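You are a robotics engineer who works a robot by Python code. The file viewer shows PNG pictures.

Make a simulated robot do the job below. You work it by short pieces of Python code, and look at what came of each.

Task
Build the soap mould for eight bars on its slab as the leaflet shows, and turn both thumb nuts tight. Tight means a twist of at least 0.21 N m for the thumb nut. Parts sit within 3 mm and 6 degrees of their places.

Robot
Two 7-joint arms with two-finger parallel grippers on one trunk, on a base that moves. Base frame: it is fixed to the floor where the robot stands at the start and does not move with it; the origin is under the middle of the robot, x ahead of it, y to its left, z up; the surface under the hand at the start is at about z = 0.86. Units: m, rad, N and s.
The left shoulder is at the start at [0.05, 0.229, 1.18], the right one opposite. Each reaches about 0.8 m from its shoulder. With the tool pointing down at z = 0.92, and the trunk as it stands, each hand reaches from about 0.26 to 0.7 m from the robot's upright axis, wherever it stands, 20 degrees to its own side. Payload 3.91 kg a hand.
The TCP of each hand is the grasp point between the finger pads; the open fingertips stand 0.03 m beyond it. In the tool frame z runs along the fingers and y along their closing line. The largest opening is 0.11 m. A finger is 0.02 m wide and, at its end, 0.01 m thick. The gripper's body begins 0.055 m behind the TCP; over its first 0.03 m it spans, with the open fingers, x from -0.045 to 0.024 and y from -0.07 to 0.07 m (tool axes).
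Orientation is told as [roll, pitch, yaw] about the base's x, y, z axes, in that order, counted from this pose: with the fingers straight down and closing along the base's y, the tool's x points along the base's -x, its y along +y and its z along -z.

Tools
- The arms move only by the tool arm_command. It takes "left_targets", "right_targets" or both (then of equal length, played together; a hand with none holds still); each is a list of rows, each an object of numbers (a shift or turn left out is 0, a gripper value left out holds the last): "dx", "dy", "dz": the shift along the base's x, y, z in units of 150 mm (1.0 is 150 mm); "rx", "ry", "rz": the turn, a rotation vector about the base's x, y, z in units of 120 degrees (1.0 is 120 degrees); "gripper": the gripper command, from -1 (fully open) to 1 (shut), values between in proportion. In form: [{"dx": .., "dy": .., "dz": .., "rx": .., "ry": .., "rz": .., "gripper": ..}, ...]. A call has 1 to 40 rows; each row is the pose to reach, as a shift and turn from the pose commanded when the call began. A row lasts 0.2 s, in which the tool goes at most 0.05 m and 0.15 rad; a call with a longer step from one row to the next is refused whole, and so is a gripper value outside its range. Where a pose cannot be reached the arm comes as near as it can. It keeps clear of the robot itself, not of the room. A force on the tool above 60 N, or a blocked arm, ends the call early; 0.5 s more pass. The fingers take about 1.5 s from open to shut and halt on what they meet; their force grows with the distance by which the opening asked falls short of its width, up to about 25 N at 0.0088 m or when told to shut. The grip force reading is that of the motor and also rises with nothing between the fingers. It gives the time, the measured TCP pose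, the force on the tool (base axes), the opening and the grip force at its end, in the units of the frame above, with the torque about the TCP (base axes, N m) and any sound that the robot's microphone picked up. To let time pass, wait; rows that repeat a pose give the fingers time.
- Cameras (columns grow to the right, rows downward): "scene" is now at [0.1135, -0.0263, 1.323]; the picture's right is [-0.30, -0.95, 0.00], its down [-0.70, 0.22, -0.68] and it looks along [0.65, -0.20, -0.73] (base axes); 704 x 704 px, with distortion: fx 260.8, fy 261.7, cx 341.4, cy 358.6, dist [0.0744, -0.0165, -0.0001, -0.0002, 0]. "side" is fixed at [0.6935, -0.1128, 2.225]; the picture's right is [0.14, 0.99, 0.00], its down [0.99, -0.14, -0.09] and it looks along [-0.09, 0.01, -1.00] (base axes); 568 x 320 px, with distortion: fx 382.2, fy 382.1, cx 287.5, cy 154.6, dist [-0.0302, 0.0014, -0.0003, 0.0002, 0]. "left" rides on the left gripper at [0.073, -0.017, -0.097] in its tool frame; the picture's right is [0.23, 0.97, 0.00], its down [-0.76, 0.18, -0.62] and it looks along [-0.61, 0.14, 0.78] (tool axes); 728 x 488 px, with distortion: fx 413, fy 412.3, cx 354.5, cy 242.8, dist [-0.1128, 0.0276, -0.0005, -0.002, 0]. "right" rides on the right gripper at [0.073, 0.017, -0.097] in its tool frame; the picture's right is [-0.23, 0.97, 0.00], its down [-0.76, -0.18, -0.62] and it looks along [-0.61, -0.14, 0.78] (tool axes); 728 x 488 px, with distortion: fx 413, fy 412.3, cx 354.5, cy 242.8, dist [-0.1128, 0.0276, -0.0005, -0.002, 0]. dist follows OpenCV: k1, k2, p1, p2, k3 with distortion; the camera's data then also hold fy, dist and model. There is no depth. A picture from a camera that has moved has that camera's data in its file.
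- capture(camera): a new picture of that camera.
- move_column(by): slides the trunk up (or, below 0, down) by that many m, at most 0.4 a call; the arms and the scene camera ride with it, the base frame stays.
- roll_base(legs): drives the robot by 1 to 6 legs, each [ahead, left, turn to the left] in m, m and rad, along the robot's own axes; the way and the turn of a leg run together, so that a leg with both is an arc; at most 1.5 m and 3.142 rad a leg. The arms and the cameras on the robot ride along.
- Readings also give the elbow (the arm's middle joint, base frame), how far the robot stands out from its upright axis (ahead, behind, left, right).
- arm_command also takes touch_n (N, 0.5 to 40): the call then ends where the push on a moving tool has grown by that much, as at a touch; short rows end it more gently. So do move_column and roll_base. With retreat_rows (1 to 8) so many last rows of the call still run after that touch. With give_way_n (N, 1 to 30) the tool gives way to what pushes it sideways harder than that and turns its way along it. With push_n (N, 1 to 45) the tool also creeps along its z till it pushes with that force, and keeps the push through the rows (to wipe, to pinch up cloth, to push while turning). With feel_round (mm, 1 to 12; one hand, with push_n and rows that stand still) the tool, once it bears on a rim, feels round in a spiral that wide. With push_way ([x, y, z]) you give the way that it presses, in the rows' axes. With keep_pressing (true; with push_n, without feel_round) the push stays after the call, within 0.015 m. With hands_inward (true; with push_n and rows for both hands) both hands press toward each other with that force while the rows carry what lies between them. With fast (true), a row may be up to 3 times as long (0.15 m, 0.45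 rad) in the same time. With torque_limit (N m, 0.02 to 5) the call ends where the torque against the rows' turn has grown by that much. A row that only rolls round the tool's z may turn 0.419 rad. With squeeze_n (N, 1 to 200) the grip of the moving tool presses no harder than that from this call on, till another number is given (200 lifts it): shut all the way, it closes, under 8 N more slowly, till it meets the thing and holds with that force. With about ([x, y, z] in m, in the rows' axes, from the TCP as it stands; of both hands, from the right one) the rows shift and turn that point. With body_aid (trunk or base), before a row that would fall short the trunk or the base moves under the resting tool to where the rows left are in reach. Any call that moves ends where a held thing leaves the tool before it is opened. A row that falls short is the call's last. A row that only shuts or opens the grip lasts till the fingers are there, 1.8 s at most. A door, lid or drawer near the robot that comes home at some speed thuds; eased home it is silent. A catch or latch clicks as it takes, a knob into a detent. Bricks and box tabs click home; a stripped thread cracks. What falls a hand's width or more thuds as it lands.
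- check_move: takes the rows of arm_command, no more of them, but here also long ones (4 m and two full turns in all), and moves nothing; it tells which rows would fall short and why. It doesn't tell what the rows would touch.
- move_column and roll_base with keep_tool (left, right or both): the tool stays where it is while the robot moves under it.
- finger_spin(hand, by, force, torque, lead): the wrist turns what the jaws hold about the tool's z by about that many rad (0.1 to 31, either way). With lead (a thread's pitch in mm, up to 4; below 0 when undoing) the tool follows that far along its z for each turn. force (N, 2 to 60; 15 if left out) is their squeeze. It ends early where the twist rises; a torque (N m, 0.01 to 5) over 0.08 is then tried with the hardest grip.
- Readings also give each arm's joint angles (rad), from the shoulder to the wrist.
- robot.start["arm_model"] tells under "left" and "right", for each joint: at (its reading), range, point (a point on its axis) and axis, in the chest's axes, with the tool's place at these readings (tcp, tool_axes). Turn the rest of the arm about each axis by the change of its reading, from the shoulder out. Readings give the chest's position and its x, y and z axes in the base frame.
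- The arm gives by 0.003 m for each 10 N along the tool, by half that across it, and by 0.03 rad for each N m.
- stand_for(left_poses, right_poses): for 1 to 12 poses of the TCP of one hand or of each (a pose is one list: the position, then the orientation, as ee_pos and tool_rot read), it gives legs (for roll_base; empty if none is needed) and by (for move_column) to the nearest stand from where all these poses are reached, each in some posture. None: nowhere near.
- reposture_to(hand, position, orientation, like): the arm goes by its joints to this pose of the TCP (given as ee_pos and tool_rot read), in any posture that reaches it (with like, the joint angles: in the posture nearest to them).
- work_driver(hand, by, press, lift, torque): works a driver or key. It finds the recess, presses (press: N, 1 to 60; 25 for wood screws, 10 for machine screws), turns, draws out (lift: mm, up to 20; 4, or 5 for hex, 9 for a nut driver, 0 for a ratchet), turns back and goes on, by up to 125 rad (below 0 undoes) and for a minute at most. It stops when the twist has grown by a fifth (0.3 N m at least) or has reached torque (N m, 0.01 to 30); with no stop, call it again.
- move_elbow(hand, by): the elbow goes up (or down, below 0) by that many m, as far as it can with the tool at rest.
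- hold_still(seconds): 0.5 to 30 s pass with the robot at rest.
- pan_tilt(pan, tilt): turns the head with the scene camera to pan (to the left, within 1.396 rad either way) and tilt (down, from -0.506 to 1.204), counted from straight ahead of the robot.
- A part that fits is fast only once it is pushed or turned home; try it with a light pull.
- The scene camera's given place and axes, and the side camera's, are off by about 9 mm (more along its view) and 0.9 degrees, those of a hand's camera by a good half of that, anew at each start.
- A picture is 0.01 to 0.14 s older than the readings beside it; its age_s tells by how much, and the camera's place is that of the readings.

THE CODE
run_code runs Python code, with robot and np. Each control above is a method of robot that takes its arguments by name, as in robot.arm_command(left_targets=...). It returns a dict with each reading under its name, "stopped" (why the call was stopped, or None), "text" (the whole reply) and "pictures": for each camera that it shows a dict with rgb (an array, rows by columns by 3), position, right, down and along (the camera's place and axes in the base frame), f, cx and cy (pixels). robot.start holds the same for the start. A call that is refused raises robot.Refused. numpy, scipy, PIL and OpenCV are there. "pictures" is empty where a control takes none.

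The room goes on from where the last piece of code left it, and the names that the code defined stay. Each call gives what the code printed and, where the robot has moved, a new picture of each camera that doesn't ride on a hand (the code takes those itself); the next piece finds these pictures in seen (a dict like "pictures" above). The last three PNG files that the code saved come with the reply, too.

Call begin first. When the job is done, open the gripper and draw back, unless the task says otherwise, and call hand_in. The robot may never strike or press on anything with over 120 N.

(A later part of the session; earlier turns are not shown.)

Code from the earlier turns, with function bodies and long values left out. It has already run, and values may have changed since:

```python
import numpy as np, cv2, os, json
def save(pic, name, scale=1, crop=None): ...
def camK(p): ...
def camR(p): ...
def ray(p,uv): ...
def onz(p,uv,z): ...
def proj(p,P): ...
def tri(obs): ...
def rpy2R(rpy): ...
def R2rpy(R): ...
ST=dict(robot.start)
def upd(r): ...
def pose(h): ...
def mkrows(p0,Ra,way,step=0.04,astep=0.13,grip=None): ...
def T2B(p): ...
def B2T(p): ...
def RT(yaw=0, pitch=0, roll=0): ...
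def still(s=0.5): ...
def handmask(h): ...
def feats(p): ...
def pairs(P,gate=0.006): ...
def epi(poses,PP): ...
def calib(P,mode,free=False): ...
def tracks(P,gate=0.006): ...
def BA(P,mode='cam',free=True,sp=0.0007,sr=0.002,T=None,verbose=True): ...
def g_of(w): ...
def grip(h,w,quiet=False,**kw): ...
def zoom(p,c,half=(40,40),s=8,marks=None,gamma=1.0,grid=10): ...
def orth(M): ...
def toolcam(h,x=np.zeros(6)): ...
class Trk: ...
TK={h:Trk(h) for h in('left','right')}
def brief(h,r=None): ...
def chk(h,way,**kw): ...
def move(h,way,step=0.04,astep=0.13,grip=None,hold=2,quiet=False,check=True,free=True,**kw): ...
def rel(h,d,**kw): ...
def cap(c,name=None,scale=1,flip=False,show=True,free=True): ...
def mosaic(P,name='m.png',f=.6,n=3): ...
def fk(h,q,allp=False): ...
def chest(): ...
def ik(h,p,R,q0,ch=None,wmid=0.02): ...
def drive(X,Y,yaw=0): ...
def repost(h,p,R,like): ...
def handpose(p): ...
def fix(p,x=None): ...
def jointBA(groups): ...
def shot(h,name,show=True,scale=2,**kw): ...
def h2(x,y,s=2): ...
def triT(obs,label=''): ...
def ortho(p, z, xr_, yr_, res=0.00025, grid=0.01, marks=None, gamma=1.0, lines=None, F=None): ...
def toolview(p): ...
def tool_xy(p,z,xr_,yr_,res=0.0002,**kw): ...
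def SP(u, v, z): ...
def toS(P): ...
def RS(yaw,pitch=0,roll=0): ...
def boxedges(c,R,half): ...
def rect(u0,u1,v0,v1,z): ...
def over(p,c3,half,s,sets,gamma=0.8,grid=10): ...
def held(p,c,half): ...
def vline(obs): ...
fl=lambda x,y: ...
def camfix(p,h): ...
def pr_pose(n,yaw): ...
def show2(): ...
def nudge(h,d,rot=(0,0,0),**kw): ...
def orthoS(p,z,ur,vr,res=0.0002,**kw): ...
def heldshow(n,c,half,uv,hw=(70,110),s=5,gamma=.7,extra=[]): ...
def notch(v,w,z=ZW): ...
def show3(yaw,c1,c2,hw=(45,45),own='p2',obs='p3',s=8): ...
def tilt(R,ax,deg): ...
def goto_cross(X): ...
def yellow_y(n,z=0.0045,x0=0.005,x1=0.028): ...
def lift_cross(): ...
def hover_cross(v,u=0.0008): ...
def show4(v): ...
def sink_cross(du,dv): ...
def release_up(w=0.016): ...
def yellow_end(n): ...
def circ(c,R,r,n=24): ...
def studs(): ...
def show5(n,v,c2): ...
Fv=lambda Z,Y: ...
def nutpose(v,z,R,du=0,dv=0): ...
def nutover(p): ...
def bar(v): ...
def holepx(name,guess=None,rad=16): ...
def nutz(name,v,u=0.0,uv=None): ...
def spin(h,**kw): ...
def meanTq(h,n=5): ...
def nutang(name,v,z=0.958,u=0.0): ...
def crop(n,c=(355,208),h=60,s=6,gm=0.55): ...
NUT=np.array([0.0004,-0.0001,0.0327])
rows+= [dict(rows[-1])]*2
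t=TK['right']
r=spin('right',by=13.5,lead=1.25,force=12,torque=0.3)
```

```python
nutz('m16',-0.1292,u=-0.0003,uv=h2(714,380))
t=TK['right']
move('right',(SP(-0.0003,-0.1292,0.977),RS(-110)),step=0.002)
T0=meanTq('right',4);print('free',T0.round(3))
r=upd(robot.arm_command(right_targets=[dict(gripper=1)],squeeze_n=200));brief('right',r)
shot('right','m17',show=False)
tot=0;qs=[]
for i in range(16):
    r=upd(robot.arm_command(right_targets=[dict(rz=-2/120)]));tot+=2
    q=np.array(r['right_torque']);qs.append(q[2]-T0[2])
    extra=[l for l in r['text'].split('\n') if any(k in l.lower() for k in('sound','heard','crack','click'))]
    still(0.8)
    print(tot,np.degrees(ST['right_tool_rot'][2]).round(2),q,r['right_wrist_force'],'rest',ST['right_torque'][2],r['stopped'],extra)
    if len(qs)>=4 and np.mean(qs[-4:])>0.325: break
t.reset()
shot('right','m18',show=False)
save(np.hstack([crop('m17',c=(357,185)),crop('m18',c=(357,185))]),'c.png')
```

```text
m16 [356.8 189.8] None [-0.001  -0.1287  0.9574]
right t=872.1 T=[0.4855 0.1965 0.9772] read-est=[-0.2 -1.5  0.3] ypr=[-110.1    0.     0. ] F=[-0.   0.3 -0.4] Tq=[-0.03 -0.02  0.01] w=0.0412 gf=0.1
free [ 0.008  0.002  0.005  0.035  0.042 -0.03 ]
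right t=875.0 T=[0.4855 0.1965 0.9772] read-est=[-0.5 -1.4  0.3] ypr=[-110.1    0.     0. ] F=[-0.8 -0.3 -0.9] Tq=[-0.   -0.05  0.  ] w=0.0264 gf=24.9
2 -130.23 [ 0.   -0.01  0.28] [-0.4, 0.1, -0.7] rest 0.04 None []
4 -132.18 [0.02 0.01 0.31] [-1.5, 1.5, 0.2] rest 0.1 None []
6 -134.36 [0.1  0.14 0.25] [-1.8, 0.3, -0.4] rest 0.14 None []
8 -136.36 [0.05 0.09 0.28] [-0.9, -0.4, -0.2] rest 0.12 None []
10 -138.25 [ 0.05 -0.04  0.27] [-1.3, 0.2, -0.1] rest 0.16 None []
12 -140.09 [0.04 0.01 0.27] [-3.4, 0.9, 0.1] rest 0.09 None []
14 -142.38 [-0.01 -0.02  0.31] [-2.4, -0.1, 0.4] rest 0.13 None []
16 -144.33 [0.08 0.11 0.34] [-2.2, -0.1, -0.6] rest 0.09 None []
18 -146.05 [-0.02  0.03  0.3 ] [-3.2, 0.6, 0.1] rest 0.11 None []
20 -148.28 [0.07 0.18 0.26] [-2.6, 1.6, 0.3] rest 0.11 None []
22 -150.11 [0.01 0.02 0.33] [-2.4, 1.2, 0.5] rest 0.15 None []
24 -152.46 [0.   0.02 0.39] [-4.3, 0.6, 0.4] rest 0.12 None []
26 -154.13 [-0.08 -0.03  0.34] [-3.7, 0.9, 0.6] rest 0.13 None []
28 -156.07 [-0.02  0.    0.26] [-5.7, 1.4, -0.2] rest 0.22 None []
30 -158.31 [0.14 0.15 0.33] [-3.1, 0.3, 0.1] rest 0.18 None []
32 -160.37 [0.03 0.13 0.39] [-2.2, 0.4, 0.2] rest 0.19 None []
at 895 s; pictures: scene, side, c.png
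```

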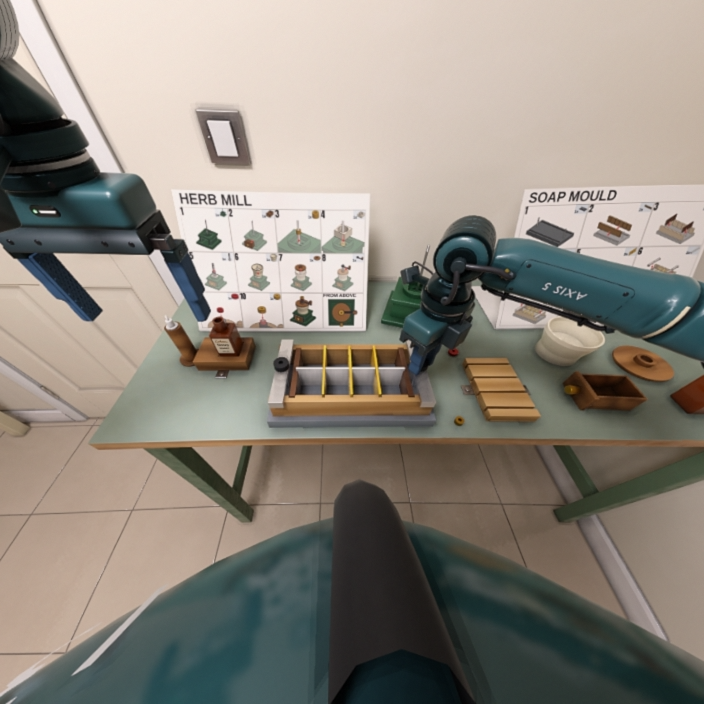

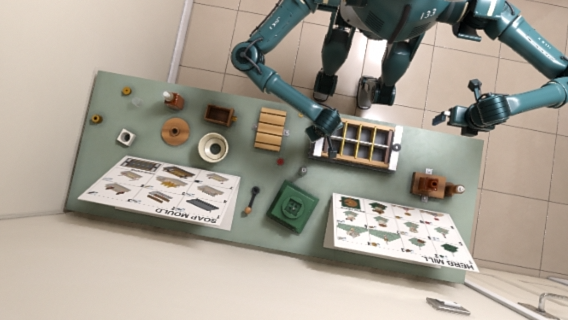

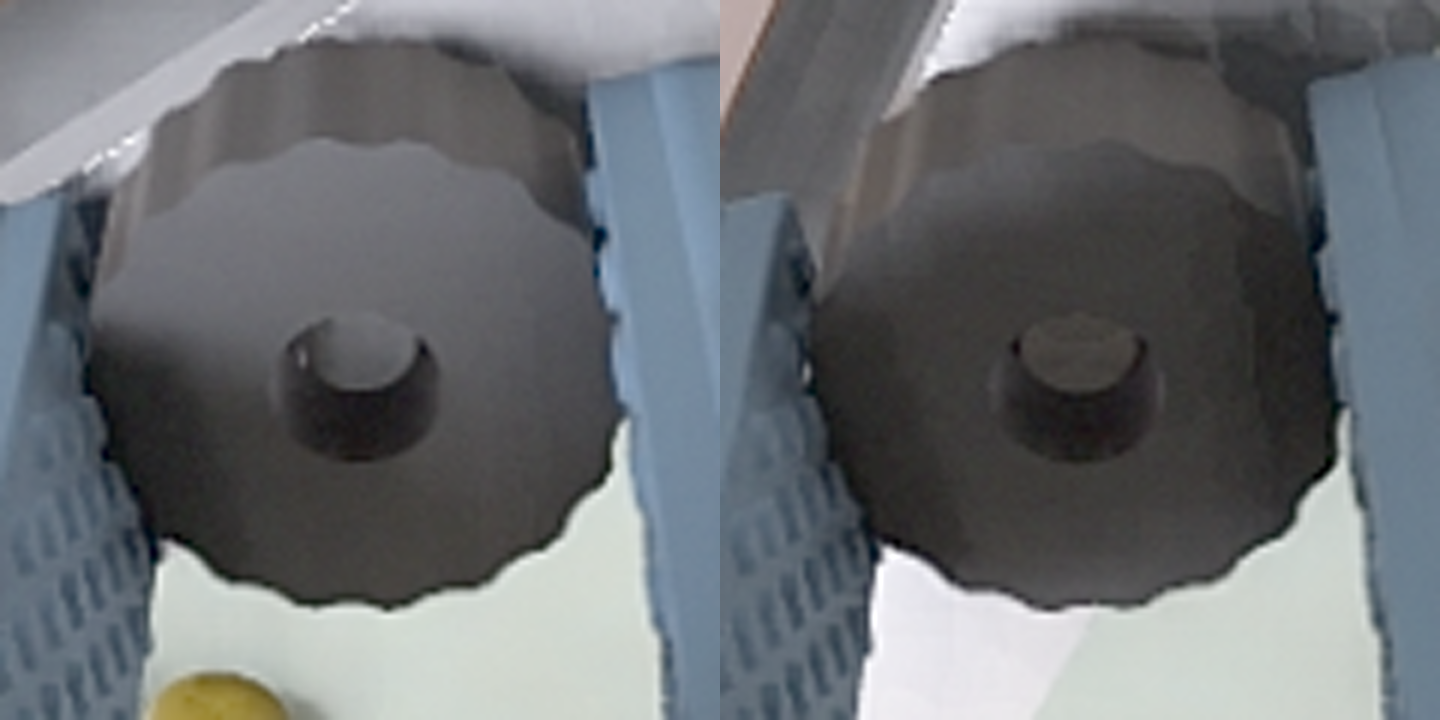

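```python
t=TK['right']
grip('right',0.05); t.reset()
rel('right',[0,0,0.07])
move('right',(T2B([0.50,0.29,1.13]),RS(-15)),grip=-1)
shot('right','f0')
move('right',(T2B([0.46,0.12,1.06]),RT(-10)))
move('right',(T2B([0.40,0.10,1.08]),RT(-10)))
print(ST['right_joint angles'])
```

```text
right t=895.5 T=[0.4848 0.1964 0.9768] read-est=[ 2.7 -1.3  1.6] ypr=[-141.9   -0.    -0.2] F=[ 0.3  0.  -0.8] Tq=[0.05 0.02 0.  ] w=0.0504 gf=0.1
right t=896.6 T=[0.4869 0.196  1.0479] read-est=[-0.6  0.9 -0.5] ypr=[-141.9    0.    -0.2] F=[-0.1  0.6 -0.3] Tq=[-0.01  0.01  0.  ] w=0.0504 gf=0.0
right t=901.0 T=[0.4988 0.2903 1.1293] read-est=[-0.7  0.2 -0.5] ypr=[-15.3   0.2   0.3] F=[ 0.3 -0.2  0.6] Tq=[ 0.01 -0.02 -0.02] w=0.1101 gf=0.1
right t=902.6 T=[0.4599 0.1188 1.0608] read-est=[-0.1 -1.6  1. ] ypr=[-10.1  -0.3   0.2] F=[ 0.6 -0.2  0.3] Tq=[ 0.03  0.   -0.01] w=0.1101 gf=0.0
right t=903.6 T=[0.4004 0.1    1.0796] read-est=[ 0.8 -0.  -0.8] ypr=[-10.1  -0.    0.1] F=[ 0.6  0.5 -0.4] Tq=[-0.04 -0.04 -0.03] w=0.1101 gf=0.0
[1.6, 1.103, -1.36, 2.178, -1.421, 1.754, -1.876]
at 904 s; pictures: scene, side, f0.png
```

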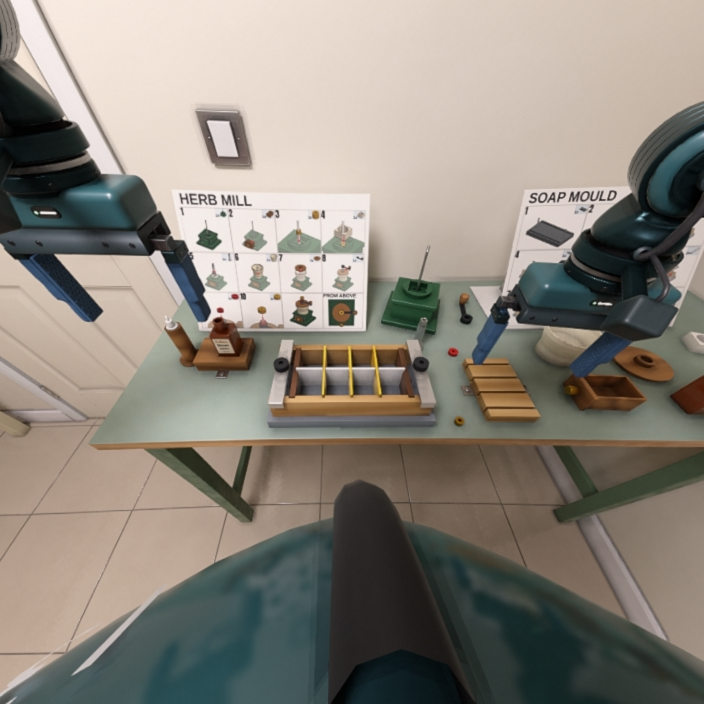

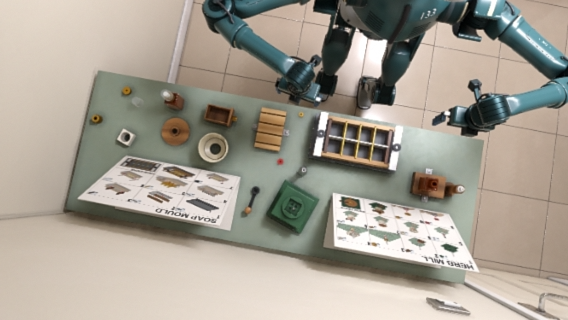

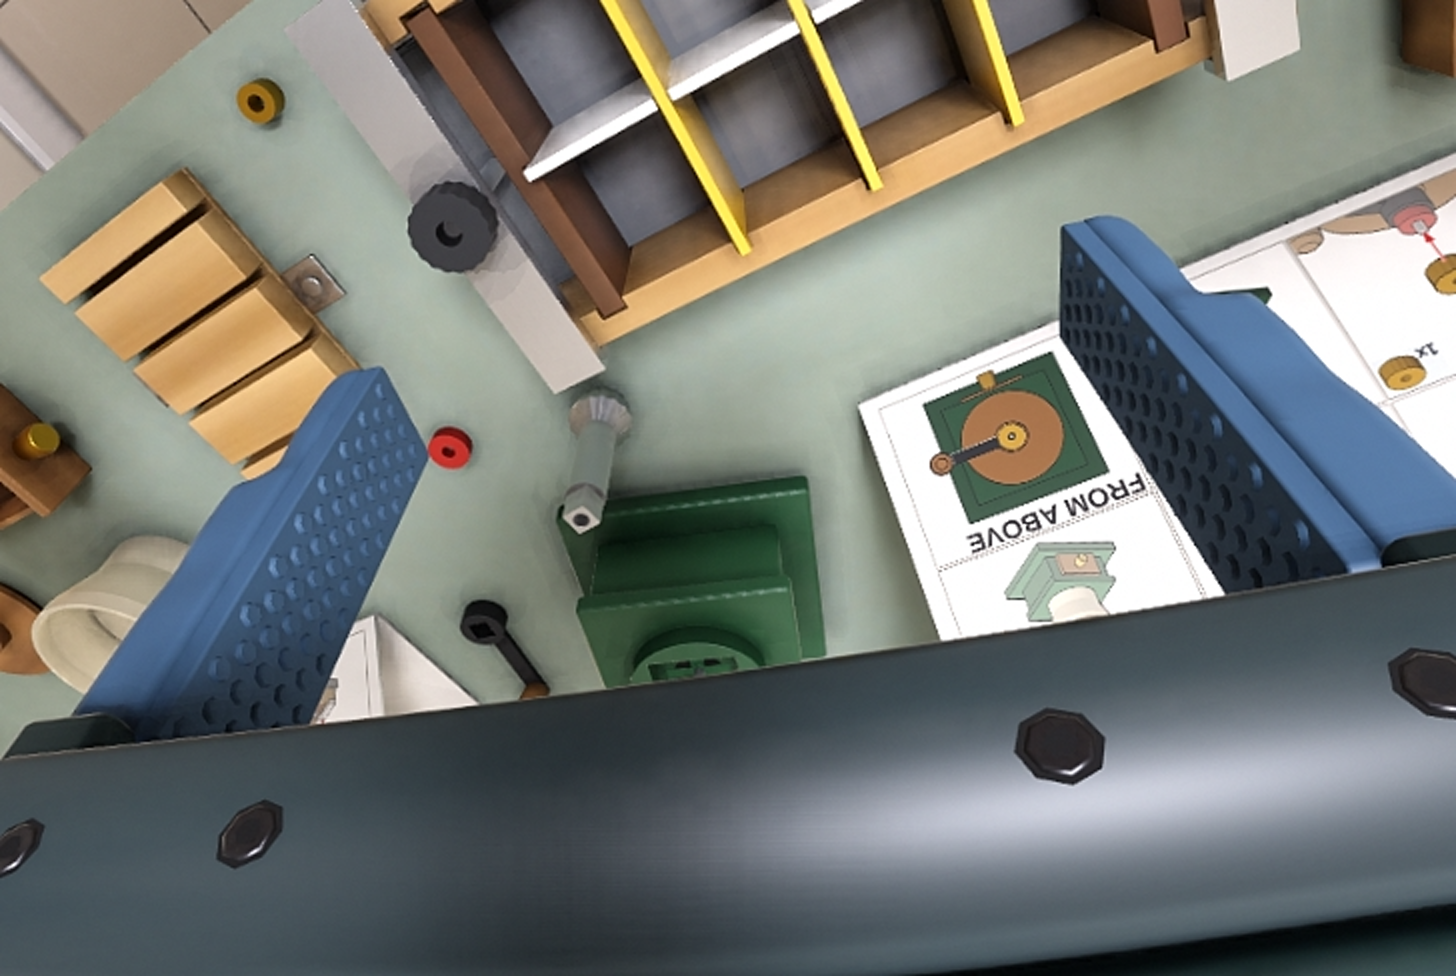

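```python
move('right',(T2B([0.43,0.30,1.16]),RT(0)))
p=shot('right','f1')
save(orthoS(p,0.938,(-0.09,0.09),(-0.17,0.17),res=0.00024),'top.png')
move('right',(T2B([0.56,-0.10,1.10]),RT(0,-20)))
p=shot('right','f2')
```

```text
right t=905.4 T=[0.4294 0.3005 1.1599] read-est=[-0.7  0.6 -0.1] ypr=[ 0.1  0.3 -0.1] F=[ 0.2 -1.3  0.4] Tq=[-0.04 -0.01  0.02] w=0.1101 gf=0.0
right t=908.2 T=[ 0.5595 -0.0993  1.0989] read-est=[-0.2  0.3 -0.5] ypr=[  0.2 -20.2   0. ] F=[ 0.6  1.5 -0.7] Tq=[ 0.   -0.01  0.  ] w=0.1101 gf=0.0
at 908 s; pictures: scene, side, f1.png, top.png, f2.png
```

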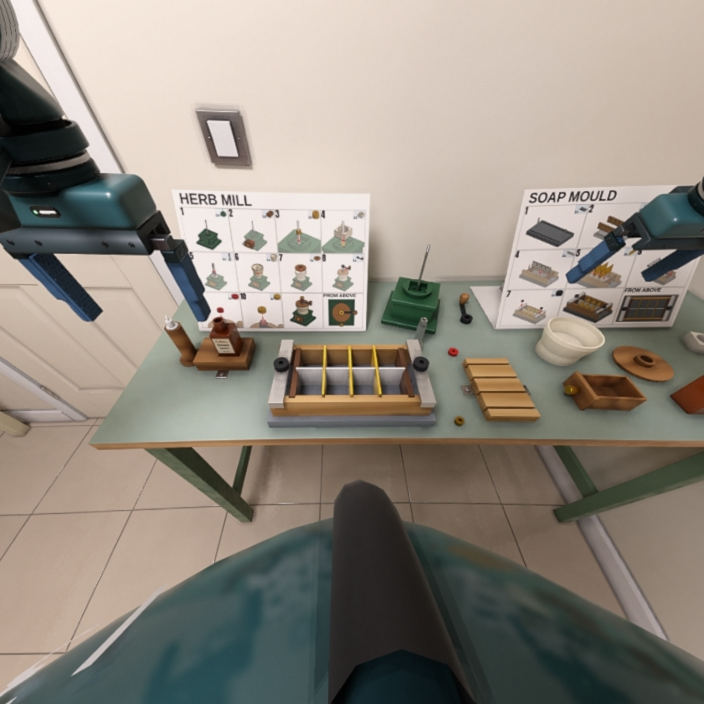

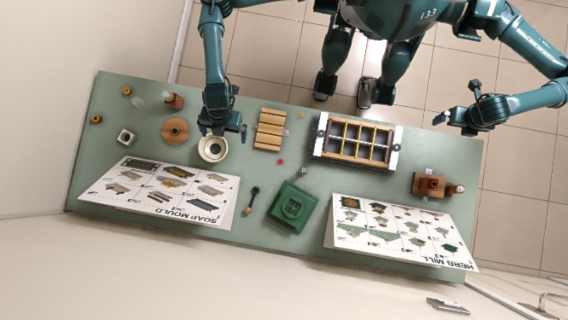

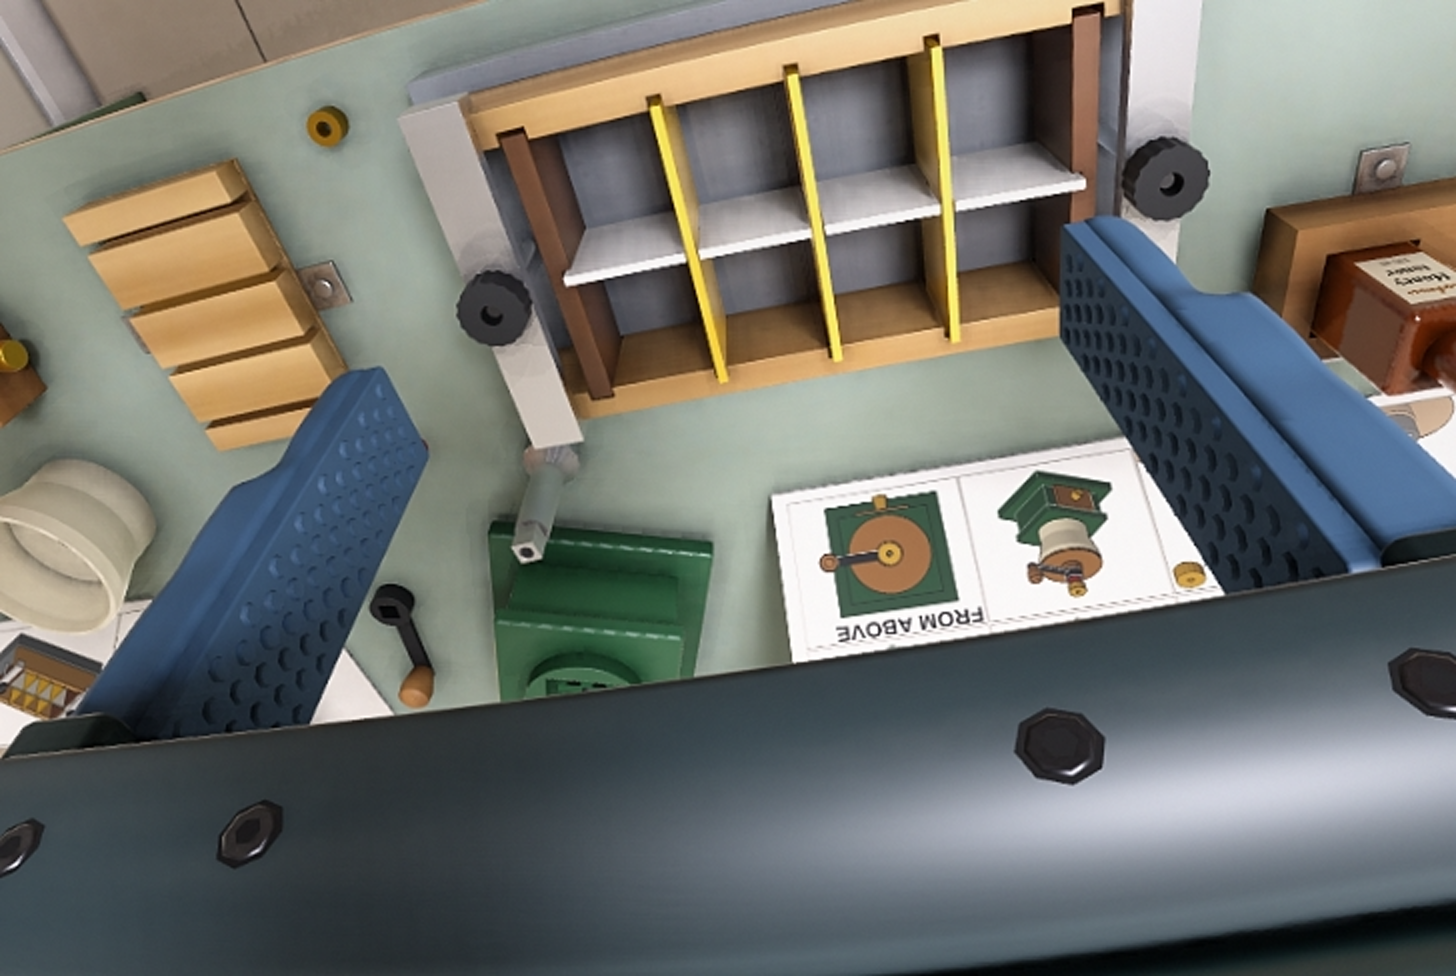

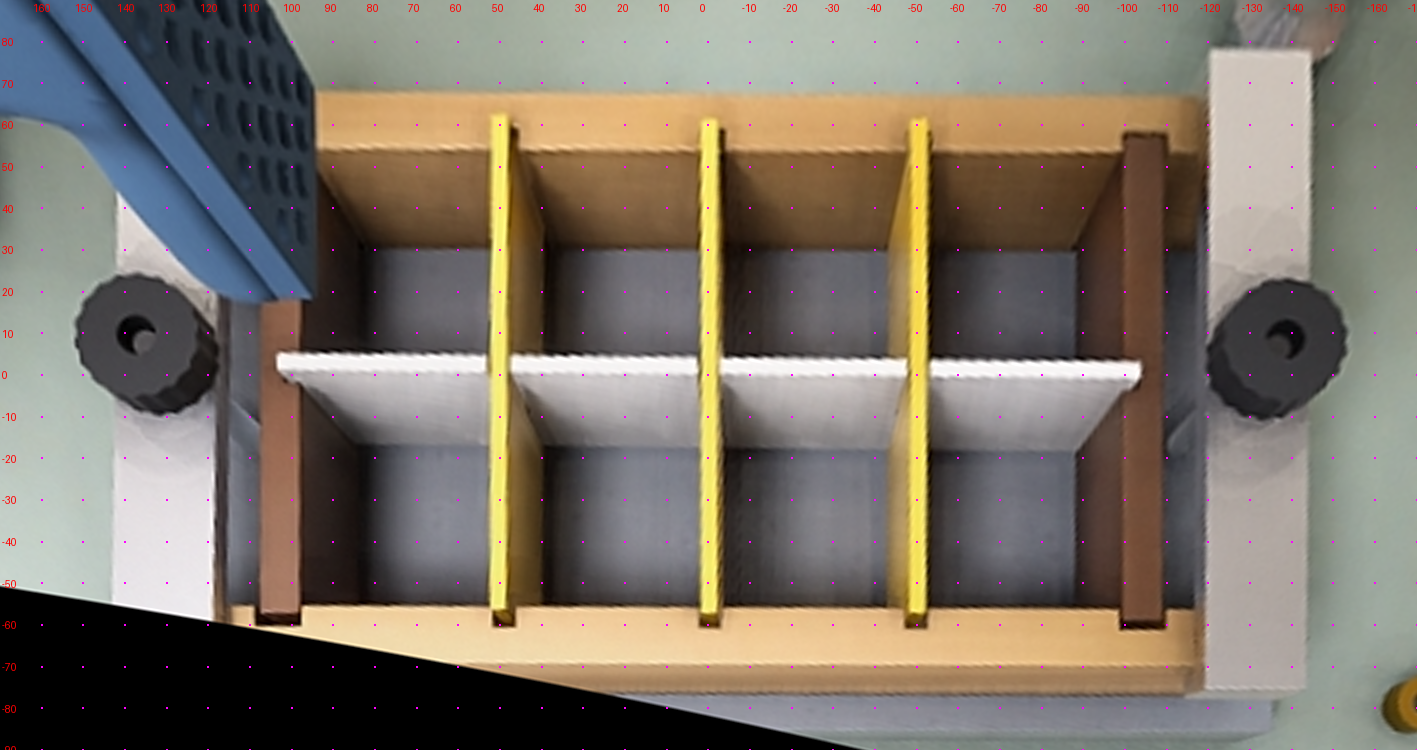

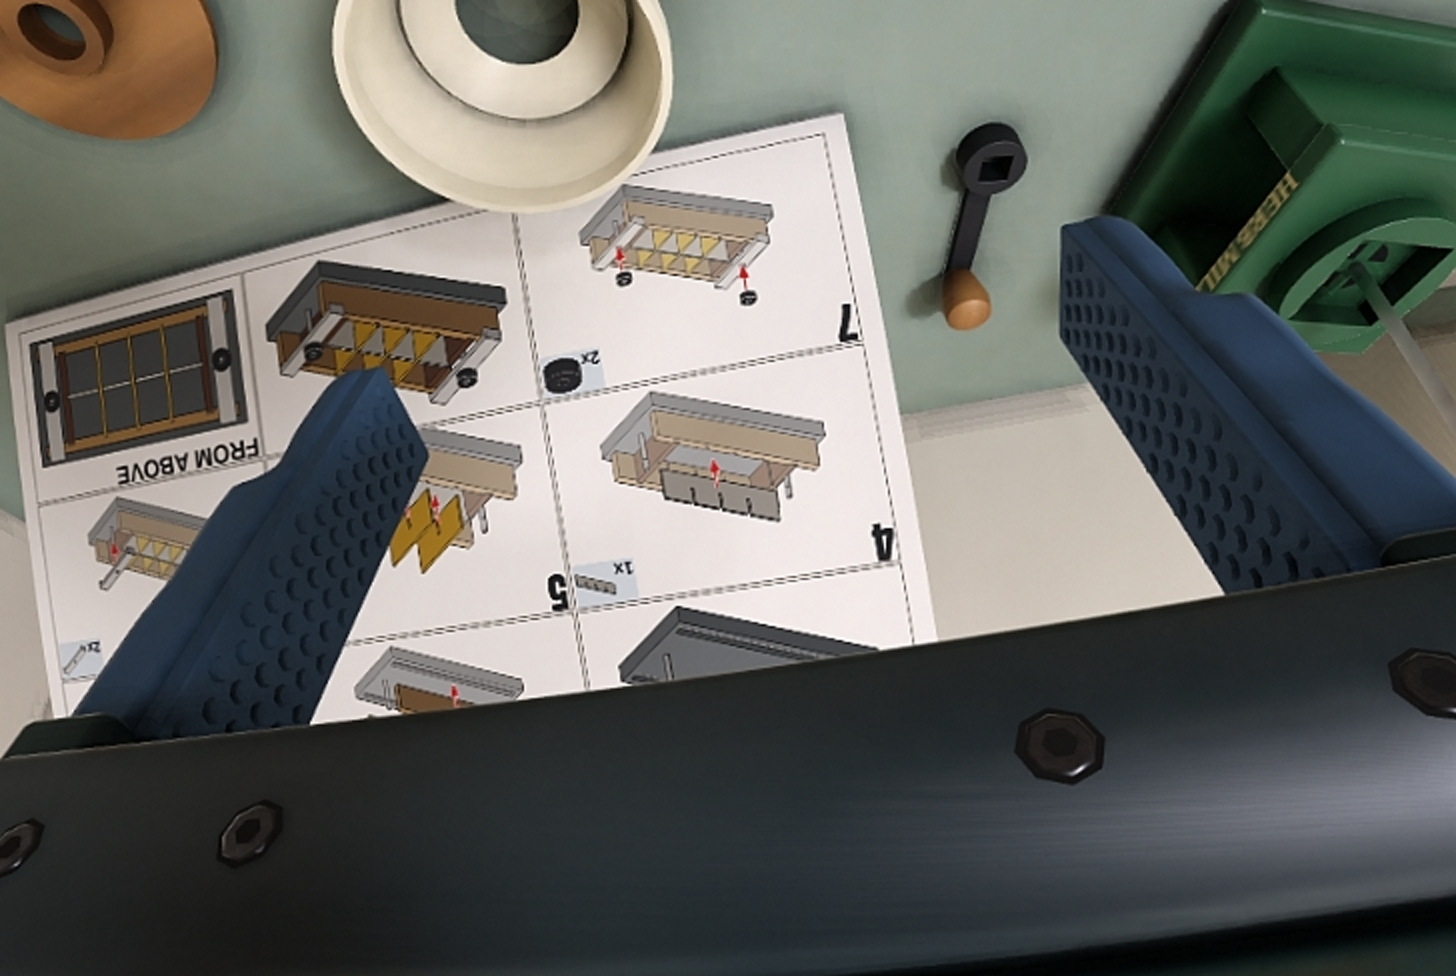

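```python
move('right',(T2B([0.38,0.04,1.16]),RT(-10)))
TK['left'].reset()
move('left',(T2B([0.37,0.62,1.16]),RT(0)))
r=still(3.0)
a=robot.start['pictures']['side']['rgb'];b=robot.capture(camera='side')['pictures']['side']['rgb']
save(np.vstack([a[50:300,50:510],b[50:300,50:510]]),'cmp.png',2.5)
print(ST['left_width'],ST['right_width'],[l for l in r['text'].split('\n') if 'sound' in l.lower()])
```

```text
[trk right reset, off by [ 1.2 -4.2  3.5] [-0.38  0.27 -0.15] ]
right t=909.9 T=[0.3825 0.0365 1.1635] read-est=[0. 0. 0.] ypr=[-10.1   0.1  -0.5] F=[ 0.3 -1.2 -0.2] Tq=[-0.04 -0.01  0.03] w=0.1101 gf=0.0
left t=910.8 T=[0.371  0.6194 1.1607] read-est=[ 0.9 -0.5  0.6] ypr=[ 0.  -0.1 -0.1] F=[-0.1 -0.  -0.7] Tq=[ 0.02  0.02 -0.01] w=0.1096 gf=0.1
0.1096 0.1101 []
at 914 s; pictures: scene, side, cmp.png
```

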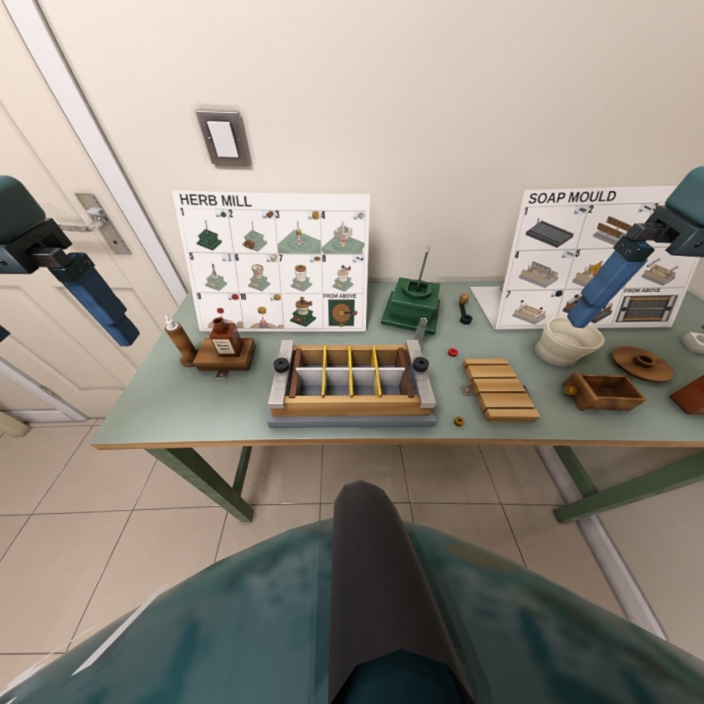

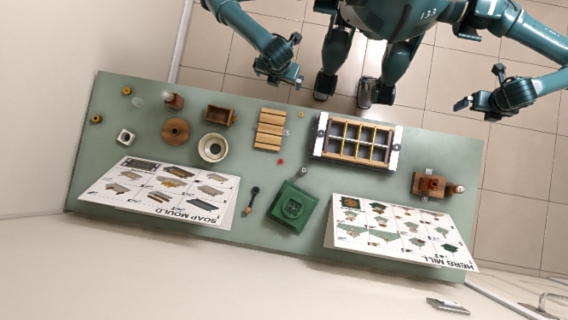

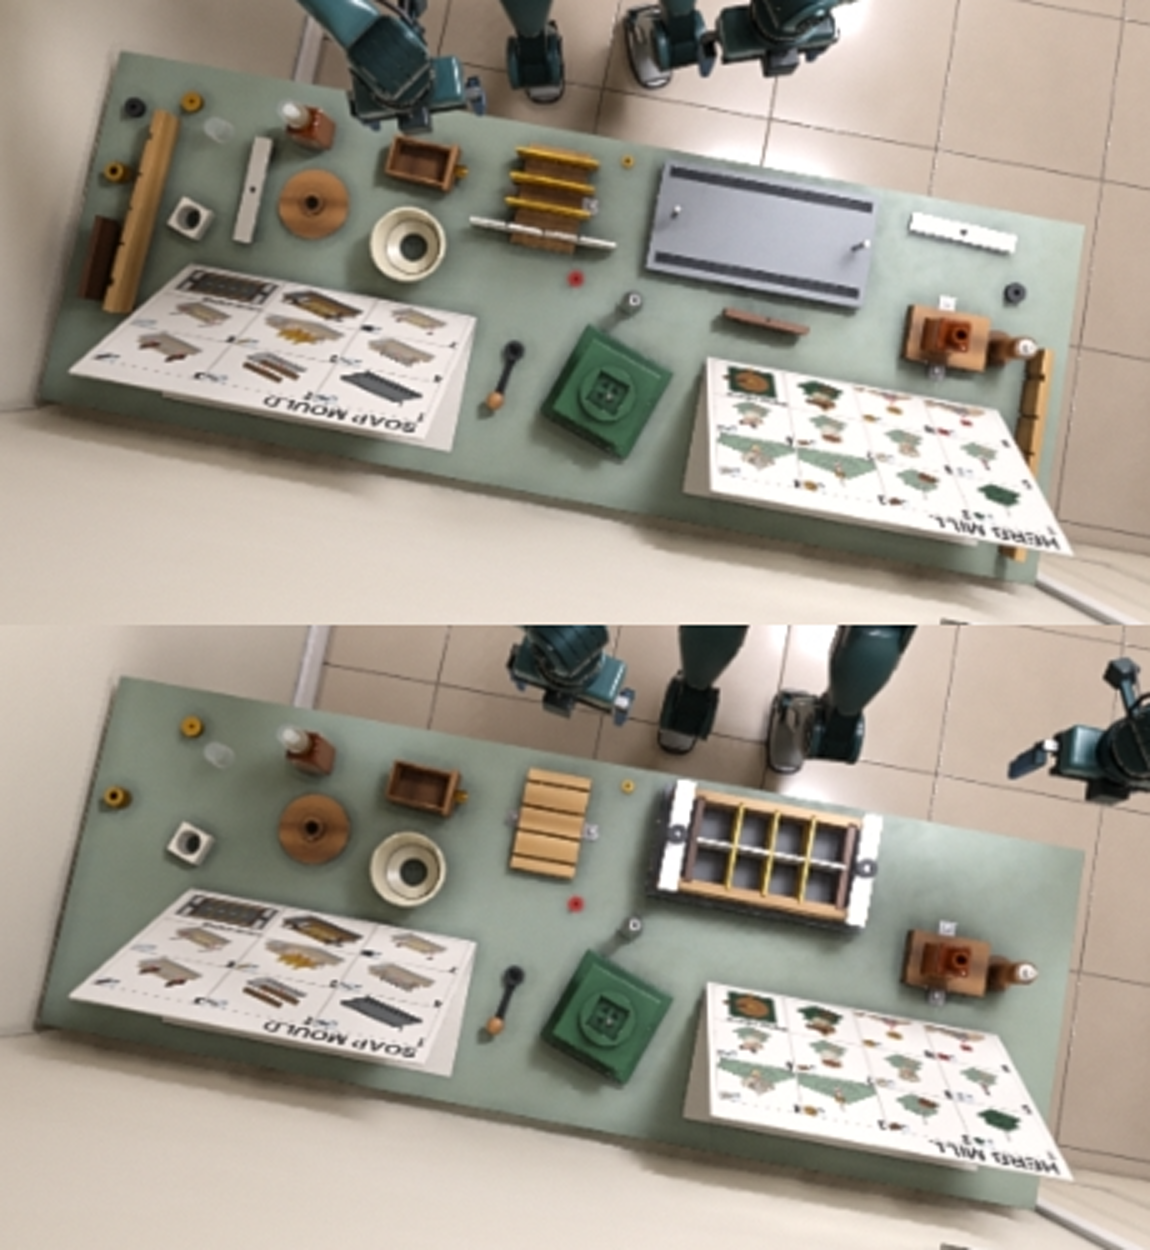

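Request:
hand_in()

```text
Handed in.
```

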